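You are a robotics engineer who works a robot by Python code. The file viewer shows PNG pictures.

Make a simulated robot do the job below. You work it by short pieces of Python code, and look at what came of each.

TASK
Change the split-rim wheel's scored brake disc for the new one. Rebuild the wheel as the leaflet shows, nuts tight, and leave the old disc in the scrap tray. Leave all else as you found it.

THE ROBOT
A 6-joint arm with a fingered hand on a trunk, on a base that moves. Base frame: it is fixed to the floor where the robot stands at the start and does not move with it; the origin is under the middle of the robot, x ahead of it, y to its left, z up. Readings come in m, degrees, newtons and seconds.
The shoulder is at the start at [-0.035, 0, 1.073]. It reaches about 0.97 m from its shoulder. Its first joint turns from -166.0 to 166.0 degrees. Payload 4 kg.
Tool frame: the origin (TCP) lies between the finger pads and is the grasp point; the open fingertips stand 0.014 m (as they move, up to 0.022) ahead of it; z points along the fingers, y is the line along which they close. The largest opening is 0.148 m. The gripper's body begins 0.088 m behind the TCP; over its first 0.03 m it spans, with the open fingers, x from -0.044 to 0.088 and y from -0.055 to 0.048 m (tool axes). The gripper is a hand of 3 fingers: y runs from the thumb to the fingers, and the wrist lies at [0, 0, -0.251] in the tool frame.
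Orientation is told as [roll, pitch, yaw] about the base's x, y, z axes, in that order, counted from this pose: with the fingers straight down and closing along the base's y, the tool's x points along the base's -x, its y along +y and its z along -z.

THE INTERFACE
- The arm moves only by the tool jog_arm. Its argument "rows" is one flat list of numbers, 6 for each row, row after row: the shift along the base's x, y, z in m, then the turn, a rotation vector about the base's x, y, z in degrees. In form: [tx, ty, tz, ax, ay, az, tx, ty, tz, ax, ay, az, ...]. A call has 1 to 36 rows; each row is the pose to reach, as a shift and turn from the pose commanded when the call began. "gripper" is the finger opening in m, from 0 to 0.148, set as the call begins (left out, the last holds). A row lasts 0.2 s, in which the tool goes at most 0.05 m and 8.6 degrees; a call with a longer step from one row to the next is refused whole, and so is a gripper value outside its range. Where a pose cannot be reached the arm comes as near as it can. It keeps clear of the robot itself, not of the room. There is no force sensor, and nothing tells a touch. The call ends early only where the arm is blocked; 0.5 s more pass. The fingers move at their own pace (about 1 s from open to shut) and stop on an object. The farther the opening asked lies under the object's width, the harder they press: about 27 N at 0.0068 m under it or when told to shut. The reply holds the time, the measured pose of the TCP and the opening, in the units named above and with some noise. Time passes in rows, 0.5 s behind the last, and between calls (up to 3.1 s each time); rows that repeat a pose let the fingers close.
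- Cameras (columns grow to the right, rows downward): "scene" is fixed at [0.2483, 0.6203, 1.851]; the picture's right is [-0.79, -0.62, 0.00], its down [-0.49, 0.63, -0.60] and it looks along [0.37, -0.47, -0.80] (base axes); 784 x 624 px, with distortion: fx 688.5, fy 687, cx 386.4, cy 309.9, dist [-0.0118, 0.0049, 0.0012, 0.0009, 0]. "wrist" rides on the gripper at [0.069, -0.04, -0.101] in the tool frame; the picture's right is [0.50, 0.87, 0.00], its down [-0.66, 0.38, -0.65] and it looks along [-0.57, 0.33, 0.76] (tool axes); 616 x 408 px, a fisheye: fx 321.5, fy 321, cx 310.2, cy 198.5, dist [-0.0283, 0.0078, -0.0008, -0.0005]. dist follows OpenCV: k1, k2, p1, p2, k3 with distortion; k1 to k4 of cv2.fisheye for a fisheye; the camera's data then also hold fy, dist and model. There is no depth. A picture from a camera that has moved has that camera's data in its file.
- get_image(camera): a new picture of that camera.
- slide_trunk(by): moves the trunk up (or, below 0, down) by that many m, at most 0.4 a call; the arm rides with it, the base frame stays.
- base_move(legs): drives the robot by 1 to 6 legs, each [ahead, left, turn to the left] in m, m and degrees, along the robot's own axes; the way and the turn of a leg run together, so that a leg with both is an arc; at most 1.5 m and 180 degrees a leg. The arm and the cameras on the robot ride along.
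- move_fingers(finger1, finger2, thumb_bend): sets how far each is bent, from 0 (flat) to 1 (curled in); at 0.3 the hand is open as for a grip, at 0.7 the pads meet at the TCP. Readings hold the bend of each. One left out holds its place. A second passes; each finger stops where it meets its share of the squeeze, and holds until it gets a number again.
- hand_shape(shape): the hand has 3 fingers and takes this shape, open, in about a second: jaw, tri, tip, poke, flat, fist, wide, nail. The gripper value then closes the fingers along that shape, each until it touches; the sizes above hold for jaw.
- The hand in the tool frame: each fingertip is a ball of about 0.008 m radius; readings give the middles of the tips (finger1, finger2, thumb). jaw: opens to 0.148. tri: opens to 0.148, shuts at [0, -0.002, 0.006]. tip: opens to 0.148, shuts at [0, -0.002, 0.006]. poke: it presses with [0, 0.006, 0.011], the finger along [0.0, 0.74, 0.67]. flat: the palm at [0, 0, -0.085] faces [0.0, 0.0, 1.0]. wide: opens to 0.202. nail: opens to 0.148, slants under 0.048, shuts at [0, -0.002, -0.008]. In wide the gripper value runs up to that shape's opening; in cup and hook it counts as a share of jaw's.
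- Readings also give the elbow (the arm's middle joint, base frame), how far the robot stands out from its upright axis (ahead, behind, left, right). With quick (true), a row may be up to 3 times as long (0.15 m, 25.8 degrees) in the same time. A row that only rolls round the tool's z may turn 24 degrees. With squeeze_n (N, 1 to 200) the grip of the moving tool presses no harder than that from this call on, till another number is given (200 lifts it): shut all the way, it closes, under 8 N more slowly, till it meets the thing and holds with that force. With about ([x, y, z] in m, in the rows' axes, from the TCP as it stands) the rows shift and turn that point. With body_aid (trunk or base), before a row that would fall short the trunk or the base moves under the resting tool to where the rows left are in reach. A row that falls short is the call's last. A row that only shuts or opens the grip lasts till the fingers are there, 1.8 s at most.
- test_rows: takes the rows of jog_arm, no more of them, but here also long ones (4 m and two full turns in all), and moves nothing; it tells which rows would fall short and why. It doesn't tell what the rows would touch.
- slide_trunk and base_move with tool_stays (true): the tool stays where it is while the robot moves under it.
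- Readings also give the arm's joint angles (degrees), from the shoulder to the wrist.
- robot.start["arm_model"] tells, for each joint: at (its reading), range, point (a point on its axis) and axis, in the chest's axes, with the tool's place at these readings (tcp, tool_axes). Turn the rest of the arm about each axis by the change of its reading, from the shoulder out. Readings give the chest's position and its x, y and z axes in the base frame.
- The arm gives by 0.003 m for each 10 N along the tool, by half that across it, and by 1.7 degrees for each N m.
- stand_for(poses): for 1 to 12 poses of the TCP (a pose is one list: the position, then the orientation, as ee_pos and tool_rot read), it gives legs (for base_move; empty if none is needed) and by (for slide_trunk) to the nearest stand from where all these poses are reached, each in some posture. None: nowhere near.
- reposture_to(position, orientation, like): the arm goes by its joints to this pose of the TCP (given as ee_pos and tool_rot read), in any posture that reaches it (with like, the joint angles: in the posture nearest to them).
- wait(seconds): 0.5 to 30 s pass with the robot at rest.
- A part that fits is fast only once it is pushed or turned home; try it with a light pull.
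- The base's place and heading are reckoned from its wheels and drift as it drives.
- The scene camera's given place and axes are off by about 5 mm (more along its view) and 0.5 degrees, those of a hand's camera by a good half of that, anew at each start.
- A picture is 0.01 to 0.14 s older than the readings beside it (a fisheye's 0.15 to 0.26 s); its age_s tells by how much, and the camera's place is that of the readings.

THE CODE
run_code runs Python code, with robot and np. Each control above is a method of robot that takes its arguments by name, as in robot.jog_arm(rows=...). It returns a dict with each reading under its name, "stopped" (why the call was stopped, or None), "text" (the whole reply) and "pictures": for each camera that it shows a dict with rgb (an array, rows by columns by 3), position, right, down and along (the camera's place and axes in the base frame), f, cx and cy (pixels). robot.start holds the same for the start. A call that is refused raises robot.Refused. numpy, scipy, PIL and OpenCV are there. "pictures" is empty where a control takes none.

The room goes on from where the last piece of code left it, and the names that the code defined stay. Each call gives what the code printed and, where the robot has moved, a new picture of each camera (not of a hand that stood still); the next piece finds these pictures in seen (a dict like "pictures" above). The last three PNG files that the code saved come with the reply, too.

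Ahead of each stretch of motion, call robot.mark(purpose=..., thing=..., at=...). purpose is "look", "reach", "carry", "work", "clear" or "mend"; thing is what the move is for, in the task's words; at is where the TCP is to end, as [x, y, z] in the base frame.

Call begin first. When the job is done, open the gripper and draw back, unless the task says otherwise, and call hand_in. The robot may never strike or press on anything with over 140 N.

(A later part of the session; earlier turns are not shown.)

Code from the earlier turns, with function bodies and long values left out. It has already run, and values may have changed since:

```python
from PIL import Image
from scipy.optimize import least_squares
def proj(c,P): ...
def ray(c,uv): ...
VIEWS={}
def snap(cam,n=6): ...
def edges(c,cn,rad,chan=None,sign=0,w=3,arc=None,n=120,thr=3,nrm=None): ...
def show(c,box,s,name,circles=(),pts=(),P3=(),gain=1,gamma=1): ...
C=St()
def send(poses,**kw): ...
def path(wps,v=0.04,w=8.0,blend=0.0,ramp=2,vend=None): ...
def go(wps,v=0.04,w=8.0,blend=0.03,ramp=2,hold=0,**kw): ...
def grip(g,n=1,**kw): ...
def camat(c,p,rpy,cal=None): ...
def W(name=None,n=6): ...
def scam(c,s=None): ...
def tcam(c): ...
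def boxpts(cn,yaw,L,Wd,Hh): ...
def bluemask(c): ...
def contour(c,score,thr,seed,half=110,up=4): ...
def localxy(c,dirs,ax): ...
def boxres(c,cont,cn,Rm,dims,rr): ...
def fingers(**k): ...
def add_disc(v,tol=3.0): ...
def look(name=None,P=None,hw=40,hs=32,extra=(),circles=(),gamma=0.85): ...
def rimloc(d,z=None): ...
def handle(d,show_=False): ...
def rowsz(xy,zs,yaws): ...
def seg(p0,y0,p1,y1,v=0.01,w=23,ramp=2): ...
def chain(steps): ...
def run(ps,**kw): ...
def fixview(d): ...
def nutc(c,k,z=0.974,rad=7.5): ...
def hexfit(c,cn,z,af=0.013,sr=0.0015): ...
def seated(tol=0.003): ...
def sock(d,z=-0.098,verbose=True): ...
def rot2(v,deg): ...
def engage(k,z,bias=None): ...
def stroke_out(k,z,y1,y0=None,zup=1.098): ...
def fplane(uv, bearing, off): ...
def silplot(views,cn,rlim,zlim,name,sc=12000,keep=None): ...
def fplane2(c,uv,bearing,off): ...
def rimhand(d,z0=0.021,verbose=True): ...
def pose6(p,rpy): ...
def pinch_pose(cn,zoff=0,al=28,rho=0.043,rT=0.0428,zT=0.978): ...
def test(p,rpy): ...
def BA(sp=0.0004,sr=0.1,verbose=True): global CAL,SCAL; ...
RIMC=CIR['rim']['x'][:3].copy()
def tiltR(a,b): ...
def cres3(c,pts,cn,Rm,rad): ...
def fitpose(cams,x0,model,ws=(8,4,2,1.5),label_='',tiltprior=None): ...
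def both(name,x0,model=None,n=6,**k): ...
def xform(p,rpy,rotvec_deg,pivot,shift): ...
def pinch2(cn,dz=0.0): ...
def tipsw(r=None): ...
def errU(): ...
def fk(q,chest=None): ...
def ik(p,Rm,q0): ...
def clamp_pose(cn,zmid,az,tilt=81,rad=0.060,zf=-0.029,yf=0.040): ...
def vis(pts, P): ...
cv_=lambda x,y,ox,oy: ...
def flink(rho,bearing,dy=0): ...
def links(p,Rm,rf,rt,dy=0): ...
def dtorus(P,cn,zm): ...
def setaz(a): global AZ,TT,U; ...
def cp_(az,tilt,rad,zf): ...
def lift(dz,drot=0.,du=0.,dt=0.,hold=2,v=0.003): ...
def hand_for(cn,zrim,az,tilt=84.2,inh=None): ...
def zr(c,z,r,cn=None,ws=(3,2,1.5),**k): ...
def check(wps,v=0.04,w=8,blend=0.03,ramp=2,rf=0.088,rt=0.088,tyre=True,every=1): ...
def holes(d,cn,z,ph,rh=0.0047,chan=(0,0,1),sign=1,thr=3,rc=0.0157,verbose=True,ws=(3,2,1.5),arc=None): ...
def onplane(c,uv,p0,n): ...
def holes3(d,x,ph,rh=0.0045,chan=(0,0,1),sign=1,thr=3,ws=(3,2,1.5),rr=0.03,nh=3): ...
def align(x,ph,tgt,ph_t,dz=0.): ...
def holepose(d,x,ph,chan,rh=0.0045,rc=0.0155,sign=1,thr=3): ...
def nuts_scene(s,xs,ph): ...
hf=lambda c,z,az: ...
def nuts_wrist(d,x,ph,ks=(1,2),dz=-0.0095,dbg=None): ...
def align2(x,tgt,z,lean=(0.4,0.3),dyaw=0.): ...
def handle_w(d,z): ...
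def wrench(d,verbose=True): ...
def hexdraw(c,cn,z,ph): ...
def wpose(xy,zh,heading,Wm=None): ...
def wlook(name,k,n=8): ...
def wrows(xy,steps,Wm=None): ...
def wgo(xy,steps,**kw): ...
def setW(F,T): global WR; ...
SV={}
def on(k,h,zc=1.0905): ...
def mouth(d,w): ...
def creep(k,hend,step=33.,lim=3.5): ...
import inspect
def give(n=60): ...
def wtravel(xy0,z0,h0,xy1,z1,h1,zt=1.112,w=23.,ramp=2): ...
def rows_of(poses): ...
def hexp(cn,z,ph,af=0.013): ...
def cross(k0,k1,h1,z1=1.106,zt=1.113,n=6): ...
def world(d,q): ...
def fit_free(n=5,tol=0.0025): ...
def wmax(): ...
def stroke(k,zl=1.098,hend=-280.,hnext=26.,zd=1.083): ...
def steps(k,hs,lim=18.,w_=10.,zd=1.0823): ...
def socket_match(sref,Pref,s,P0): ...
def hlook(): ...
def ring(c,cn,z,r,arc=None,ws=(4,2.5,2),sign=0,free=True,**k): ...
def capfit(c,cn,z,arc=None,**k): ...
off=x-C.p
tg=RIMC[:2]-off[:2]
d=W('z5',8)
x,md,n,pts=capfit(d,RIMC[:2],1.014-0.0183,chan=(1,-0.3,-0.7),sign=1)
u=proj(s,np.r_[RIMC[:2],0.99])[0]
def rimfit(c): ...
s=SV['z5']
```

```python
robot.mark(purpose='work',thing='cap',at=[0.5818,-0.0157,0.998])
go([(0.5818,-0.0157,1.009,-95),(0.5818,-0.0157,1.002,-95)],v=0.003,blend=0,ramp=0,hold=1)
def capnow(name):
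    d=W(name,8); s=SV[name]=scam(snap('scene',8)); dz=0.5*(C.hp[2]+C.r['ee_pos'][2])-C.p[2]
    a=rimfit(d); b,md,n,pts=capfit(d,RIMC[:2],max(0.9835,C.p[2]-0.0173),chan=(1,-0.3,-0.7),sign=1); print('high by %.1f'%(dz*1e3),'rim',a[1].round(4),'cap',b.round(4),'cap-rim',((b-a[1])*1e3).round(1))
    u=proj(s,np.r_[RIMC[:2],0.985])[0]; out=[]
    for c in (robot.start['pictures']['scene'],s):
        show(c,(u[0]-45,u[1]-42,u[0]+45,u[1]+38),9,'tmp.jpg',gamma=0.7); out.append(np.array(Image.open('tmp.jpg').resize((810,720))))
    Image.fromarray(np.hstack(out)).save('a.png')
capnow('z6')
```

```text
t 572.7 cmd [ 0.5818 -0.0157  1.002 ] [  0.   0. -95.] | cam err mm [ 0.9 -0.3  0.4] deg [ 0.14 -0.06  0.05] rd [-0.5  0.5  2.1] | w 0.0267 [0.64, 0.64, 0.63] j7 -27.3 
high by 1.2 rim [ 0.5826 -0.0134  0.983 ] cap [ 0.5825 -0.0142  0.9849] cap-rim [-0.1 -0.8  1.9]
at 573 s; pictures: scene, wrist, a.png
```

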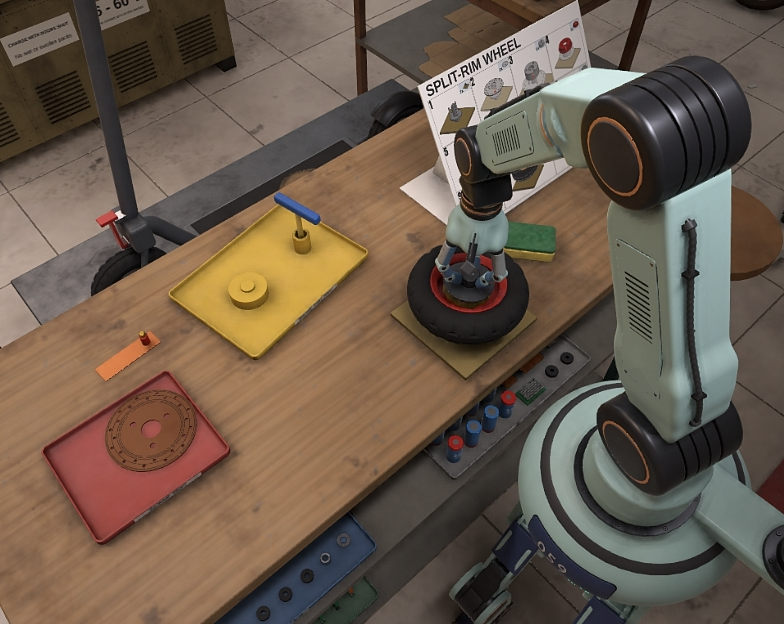

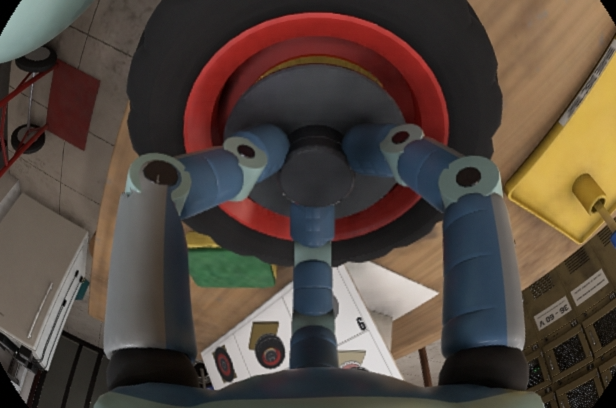

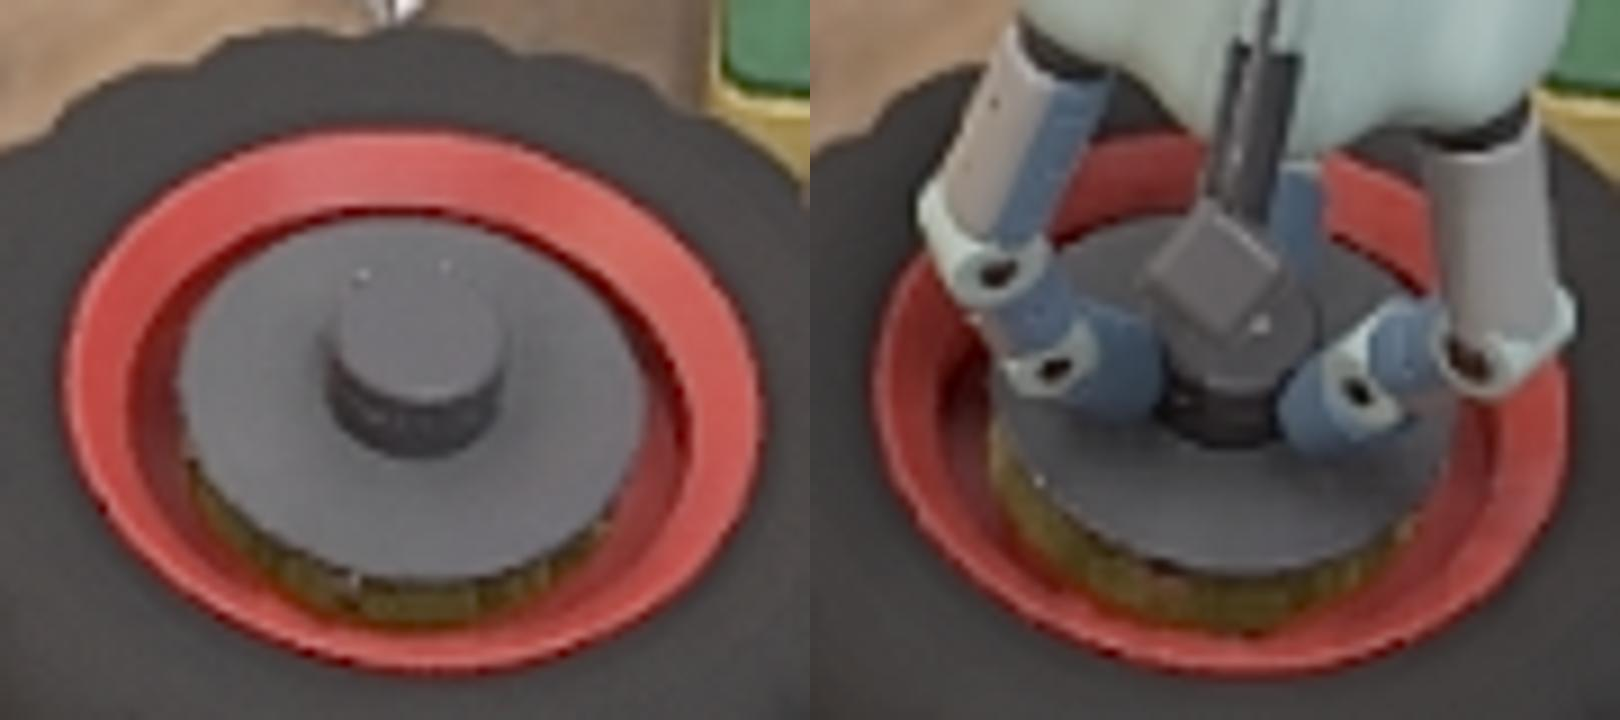

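```python
go([(0.5818,-0.0157,0.9955,-95)],v=0.0025,blend=0,ramp=0,hold=1)
capnow('z7')
def capshift(s):
    """cap's front edge and knob foot against the first picture, in px"""
    o=[]
    for c in (scam(robot.start['pictures']['scene']),s):
        pts=edges(c,np.r_[0.5815,-0.0127,0.9835],0.042,w=2,arc=[(80,170)],chan=(-0.7,-0.3,1.0),sign=-1,thr=2); R_=ray(c,pts)
        f=lambda x:np.linalg.norm((c['position']+R_*((x[0]-c['position'][2])/R_[:,2])[:,None])[:,:2]-[0.5815,-0.0127],axis=1)-0.042
        q=least_squares(f,[0.9835],loss='cauchy',f_scale=3e-4); o.append((round(q.x[0],4),len(pts)))
    print('cap edge height first / now',o)
capshift(SV['z6']); capshift(SV['z7'])
```

```text
t 573.9 cmd [ 0.5818 -0.0157  0.9955] [  0.   0. -95.] | cam err mm [ 0.5 -1.   3.2] deg [ 0.03 -0.11  0.05] rd [-0.3  0.5  3.3] | w 0.0276 [0.64, 0.64, 0.63] j7 -27.3 
high by 3.2 rim [ 0.5825 -0.0132  0.9818] cap [ 0.5819 -0.0136  0.9824] cap-rim [-0.6 -0.4  0.6]
cap edge height first / now [(np.float64(0.9822), 30), (np.float64(0.9842), 30)]
cap edge height first / now [(np.float64(0.9822), 30), (np.float64(0.9826), 30)]
at 574 s; pictures: scene, wrist, a.png
```

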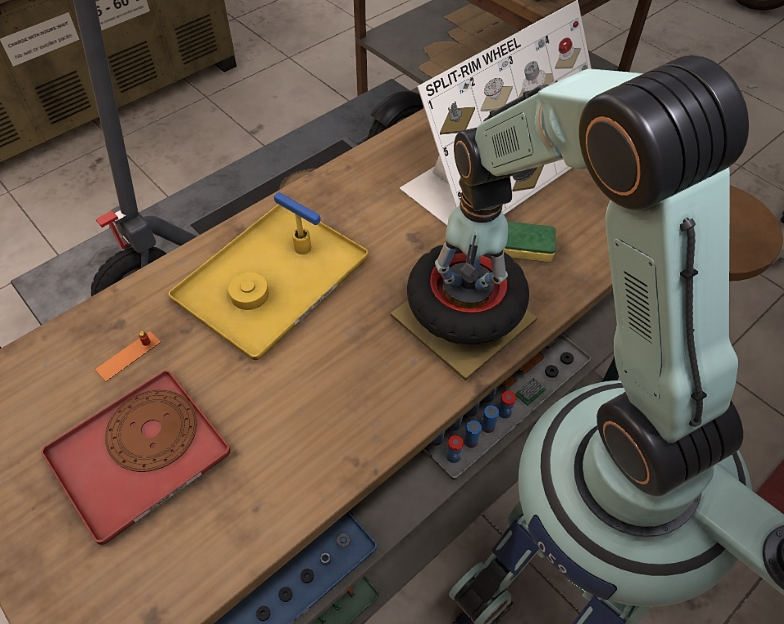

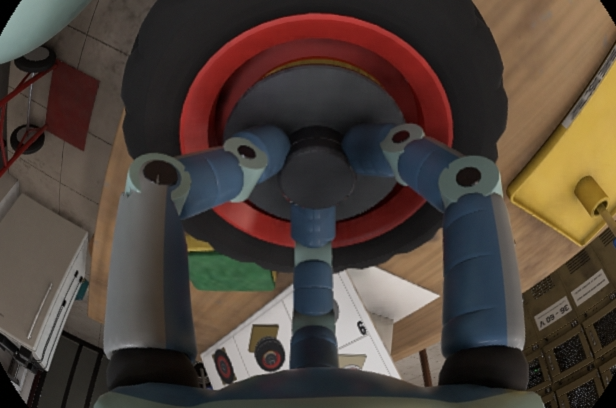

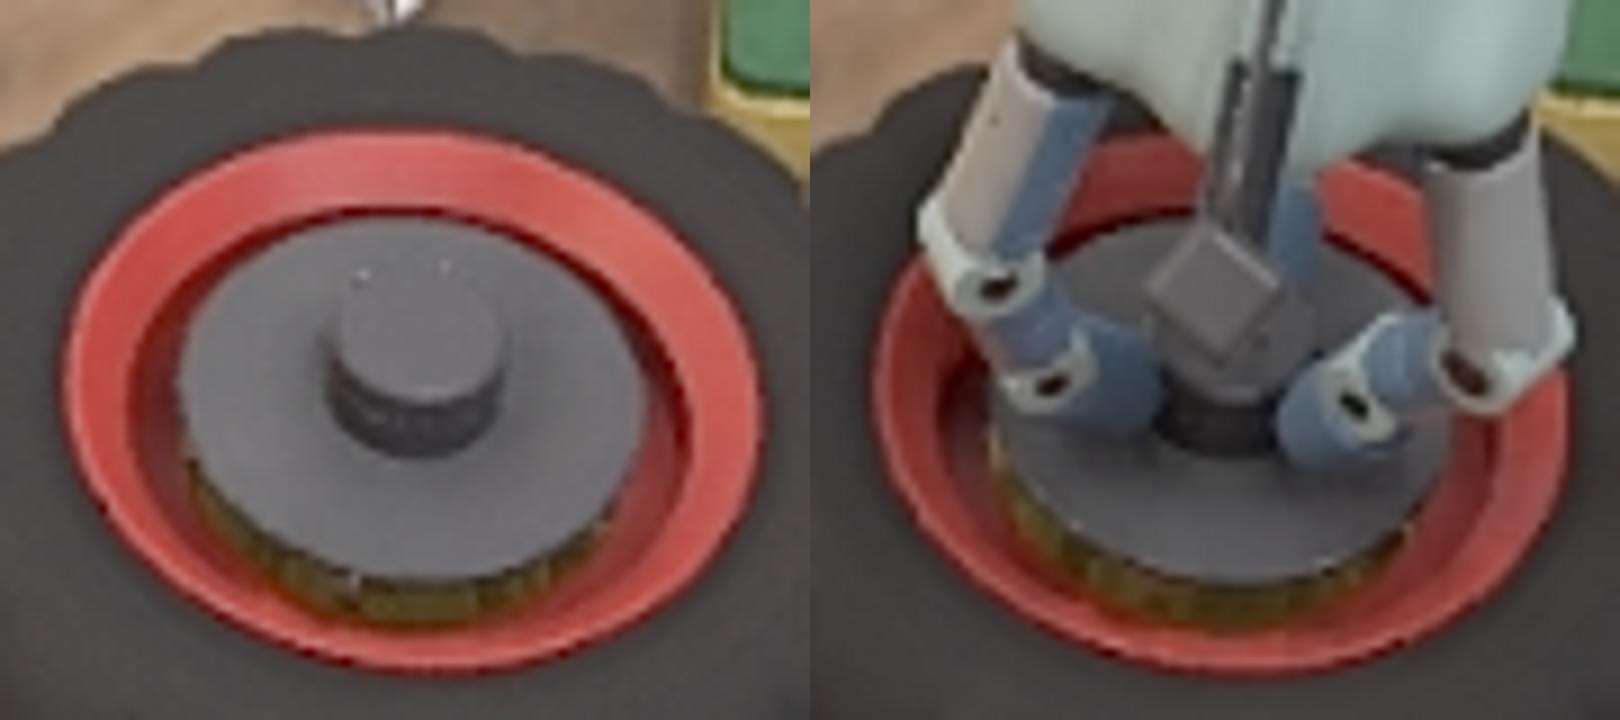

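```python
go([(0.5818,-0.0157,0.992,-95)],v=0.002,blend=0,ramp=0,hold=1)
capnow('z8'); capshift(SV['z8'])
```

```text
t 574.6 cmd [ 0.5818 -0.0157  0.992 ] [  0.   0. -95.] | cam err mm [ 0.9 -1.   5.9] deg [ 0.31 -0.07  0.04] rd [-0.3 -0.3  6.4] | w 0.0276 [0.64, 0.64, 0.63] j7 -27.5 
high by 6.2 rim [ 0.5825 -0.0133  0.9786] cap [ 0.5823 -0.0136  0.9792] cap-rim [-0.2 -0.3  0.6]
cap edge height first / now [(np.float64(0.9822), 30), (np.float64(0.9827), 30)]
at 575 s; pictures: scene, wrist, a.png
```

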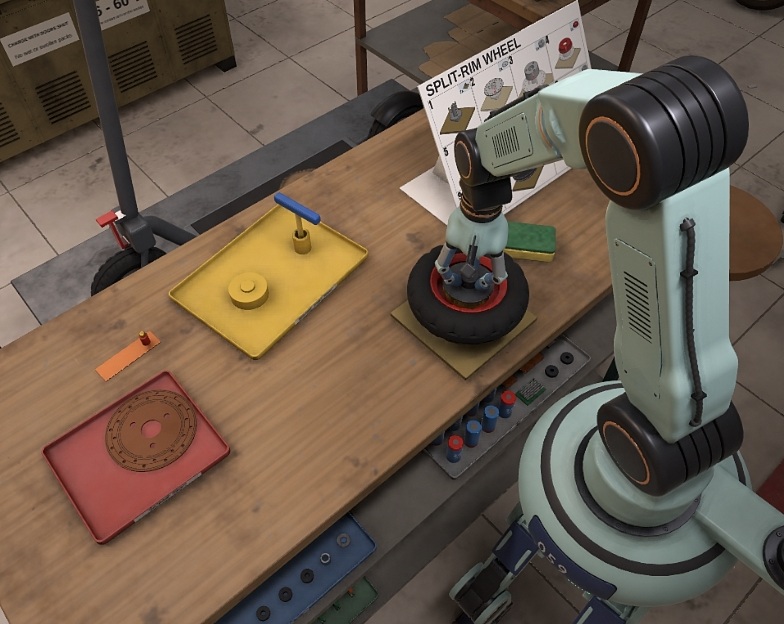

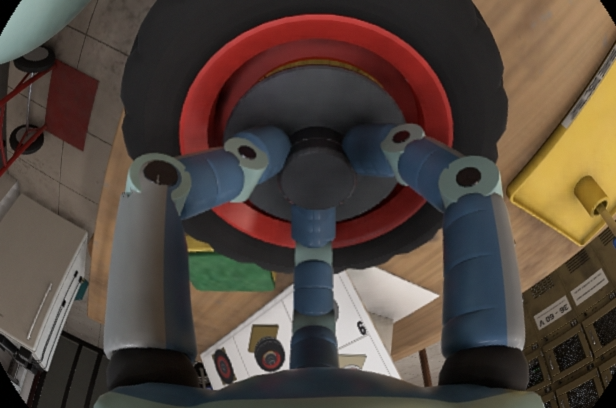

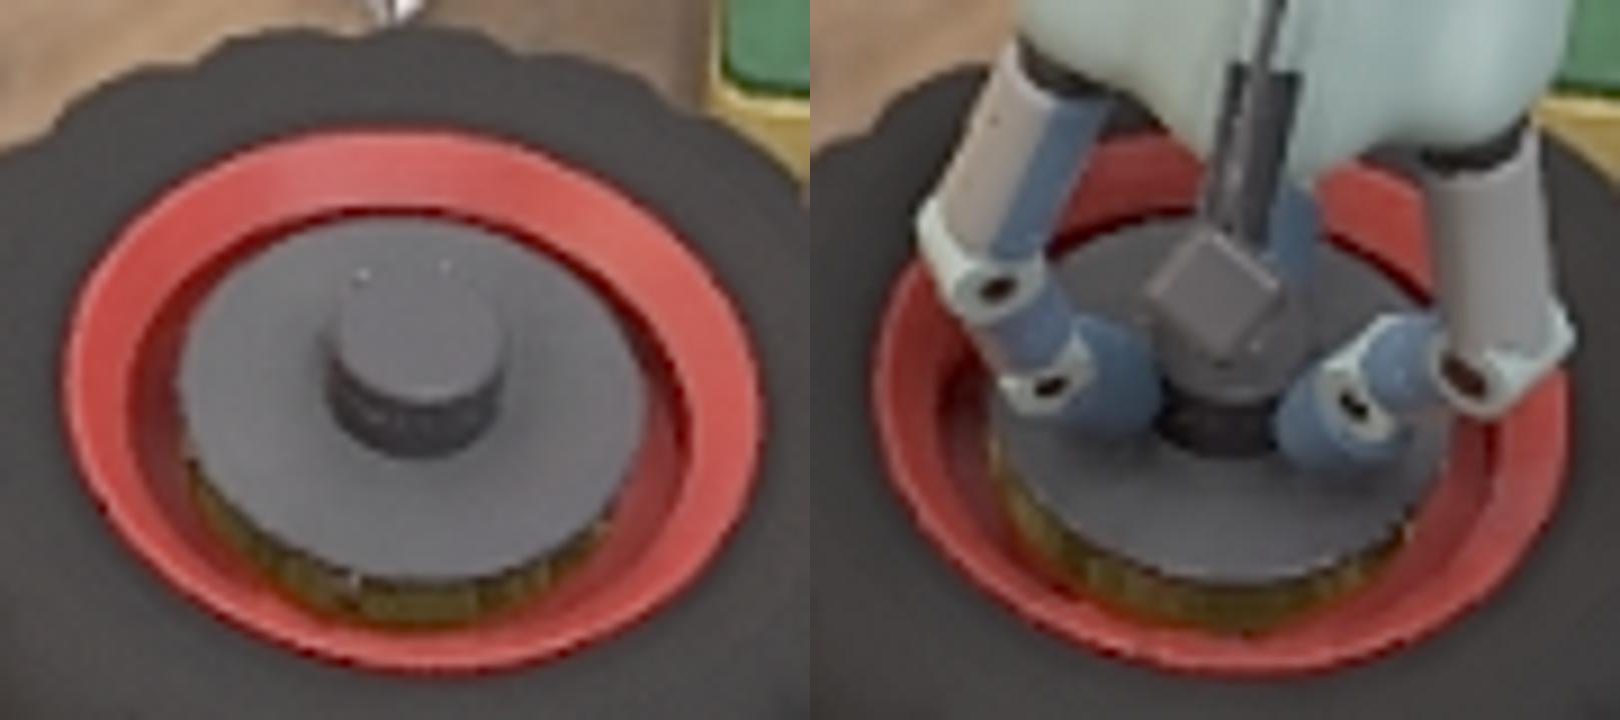

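```python
robot.mark(purpose='clear',thing='cap',at=[0.55,-0.03,1.13])
p=np.array([0.5818,-0.0157,0.0]); o=np.array([0,0,-95.])
send([(p+[0,0,z],o) for z in (0.9955,0.998,0.999)],gripper=0.062)
print(C.r['fingertips'])
```

```text
t 575.7 cmd [ 0.5818 -0.0157  0.999 ] [  0.   0. -95.] | cam err mm [ 0.5 -0.6  0. ] deg [ 0.06 -0.05  0.07] rd [-0.1  0.2 -0.7] | w 0.0649 [0.53, 0.52, 0.53] j7 -27.4 
[[0.034, 0.0197, 0.0065], [-0.0362, 0.0206, 0.006], [-0.0001, -0.0391, 0.0058]]
at 576 s; pictures: scene, wrist
```

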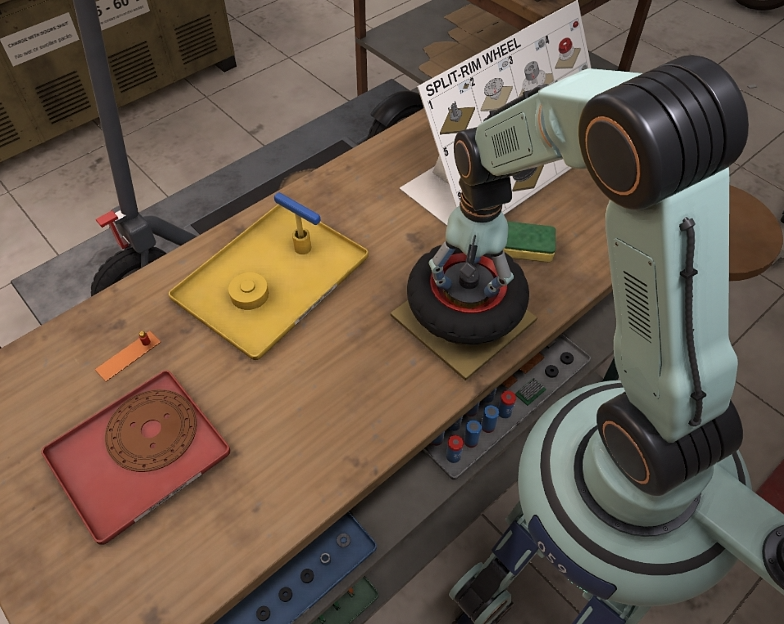

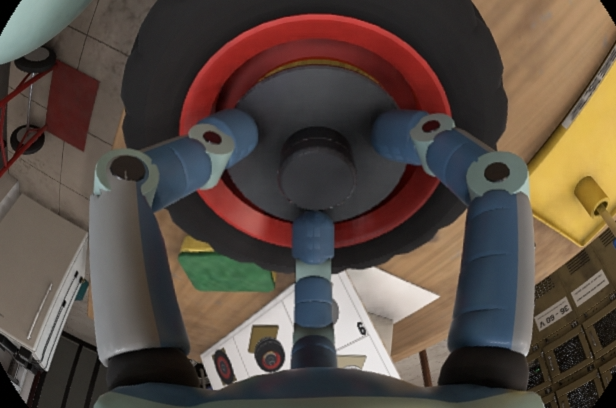

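```python
wp=[(0.5818,-0.0157,1.07,-95),(0.55,-0.03,1.14,-95)]
ps=path(wp,v=0.03,blend=0.03,ramp=2); t_=robot.test_rows(rows=rows_of(ps))['text']; print(t_); assert 'short' not in t_
send(ps)
s=SV['end']=scam(snap('scene',10)); capshift(s); s0=robot.start['pictures']['scene']
u=proj(s,np.r_[RIMC[:2],0.95])[0]; out=[]
for c in (s0,s):
    show(c,(u[0]-85,u[1]-70,u[0]+85,u[1]+85),5,'tmp.jpg',gamma=0.7); out.append(np.array(Image.open('tmp.jpg').resize((850,775))))
Image.fromarray(np.hstack(out)).save('a.png')
a=s0['rgb'].astype(float); b=s['rgb'].astype(float); b*=np.median(a)/np.median(b)
Image.fromarray(np.hstack([s0['rgb'],s['rgb']])).save('b.png')
Image.fromarray(np.clip(128+2*(b-a),0,255).astype(np.uint8)).resize((1568,1248)).save('c.png')
```

```text
every row is in reach
fingertips at the last pose, as now bent (base frame): [[0.572, 0.002, 1.134], [0.567, -0.067, 1.134], [0.511, -0.026, 1.134]]
t 577.3 cmd [ 0.55 -0.03  1.14] [  0.   0. -95.] | cam err mm [ 0.1 -0.5 -0.4] deg [0.16 0.   0.07] rd [-1.  -1.   1.3] | w 0.0636 [0.53, 0.53, 0.53] j7 -29.5 
cap edge height first / now [(np.float64(0.9822), 30), (np.float64(0.9825), 30)]
at 577 s; pictures: scene, wrist, a.png, b.png, c.png
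```

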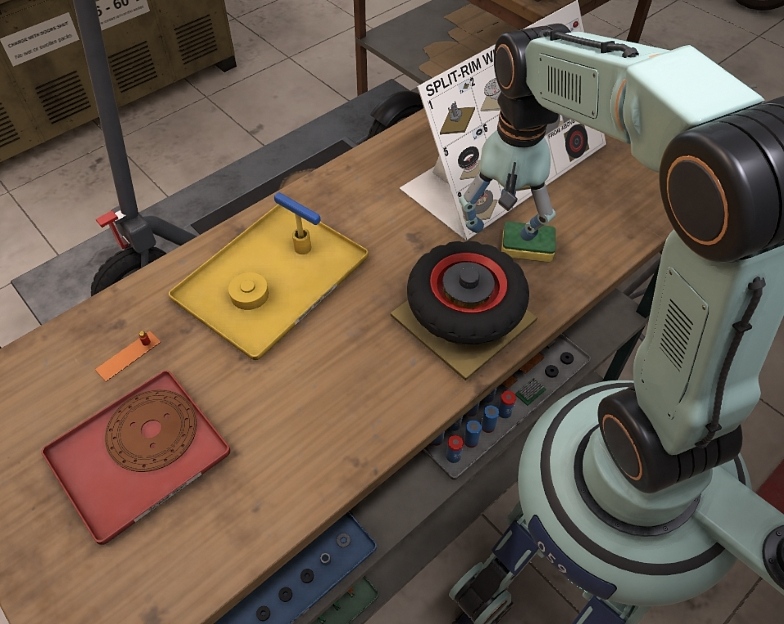

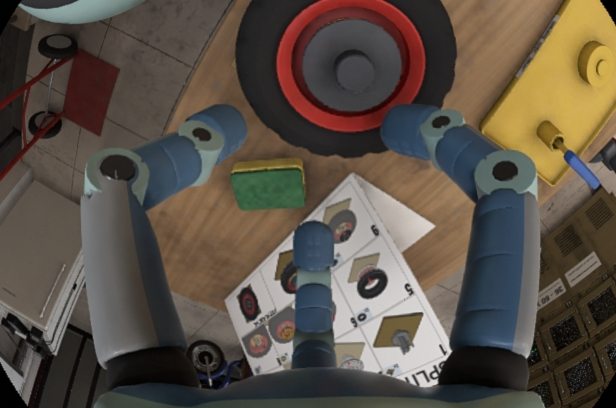

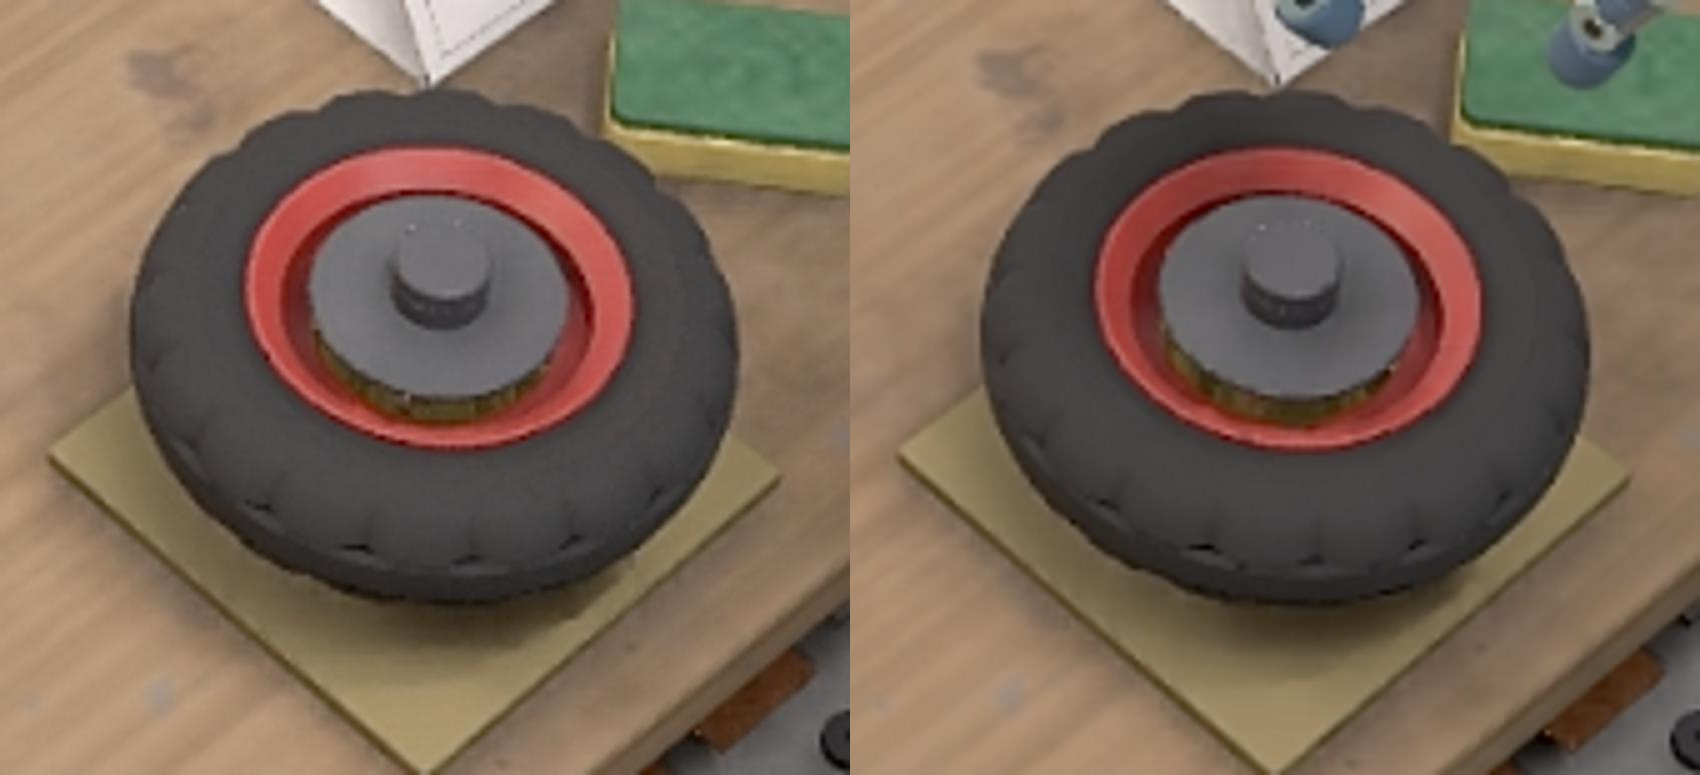

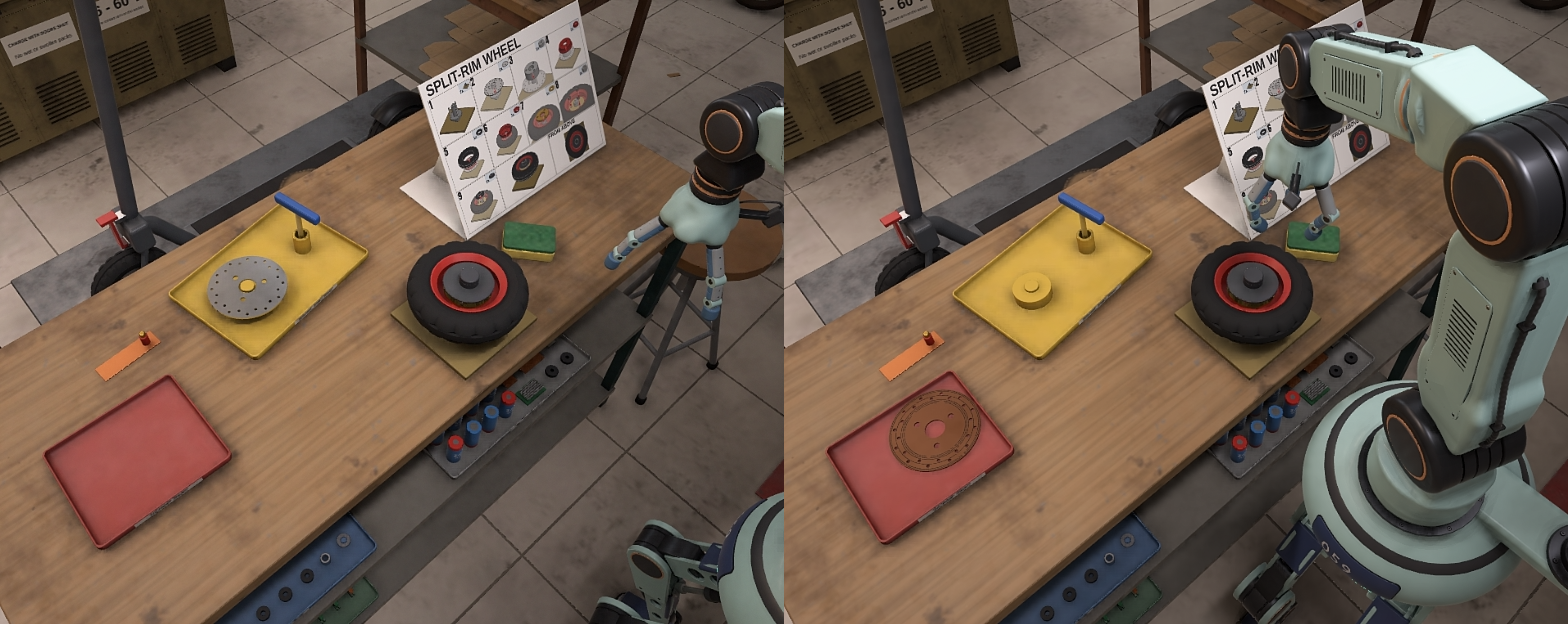

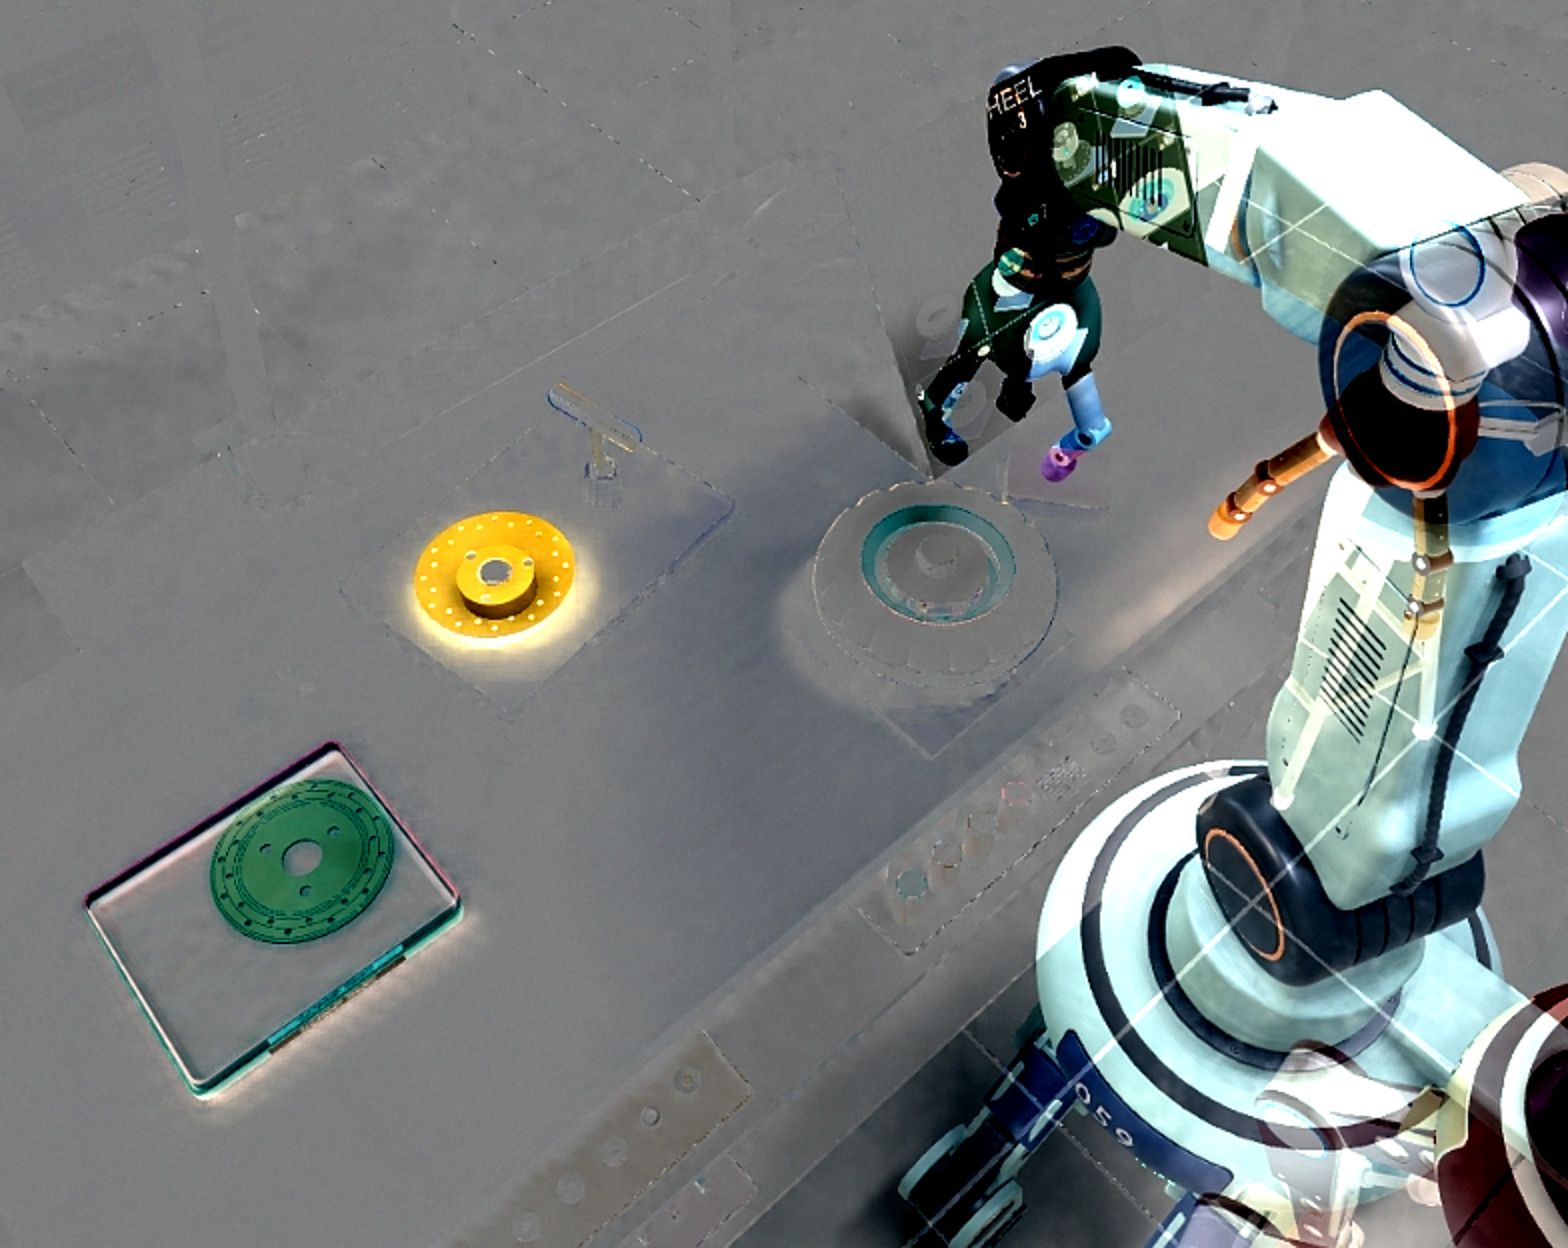

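Request:
hand_in()

```text
Handed in.
```

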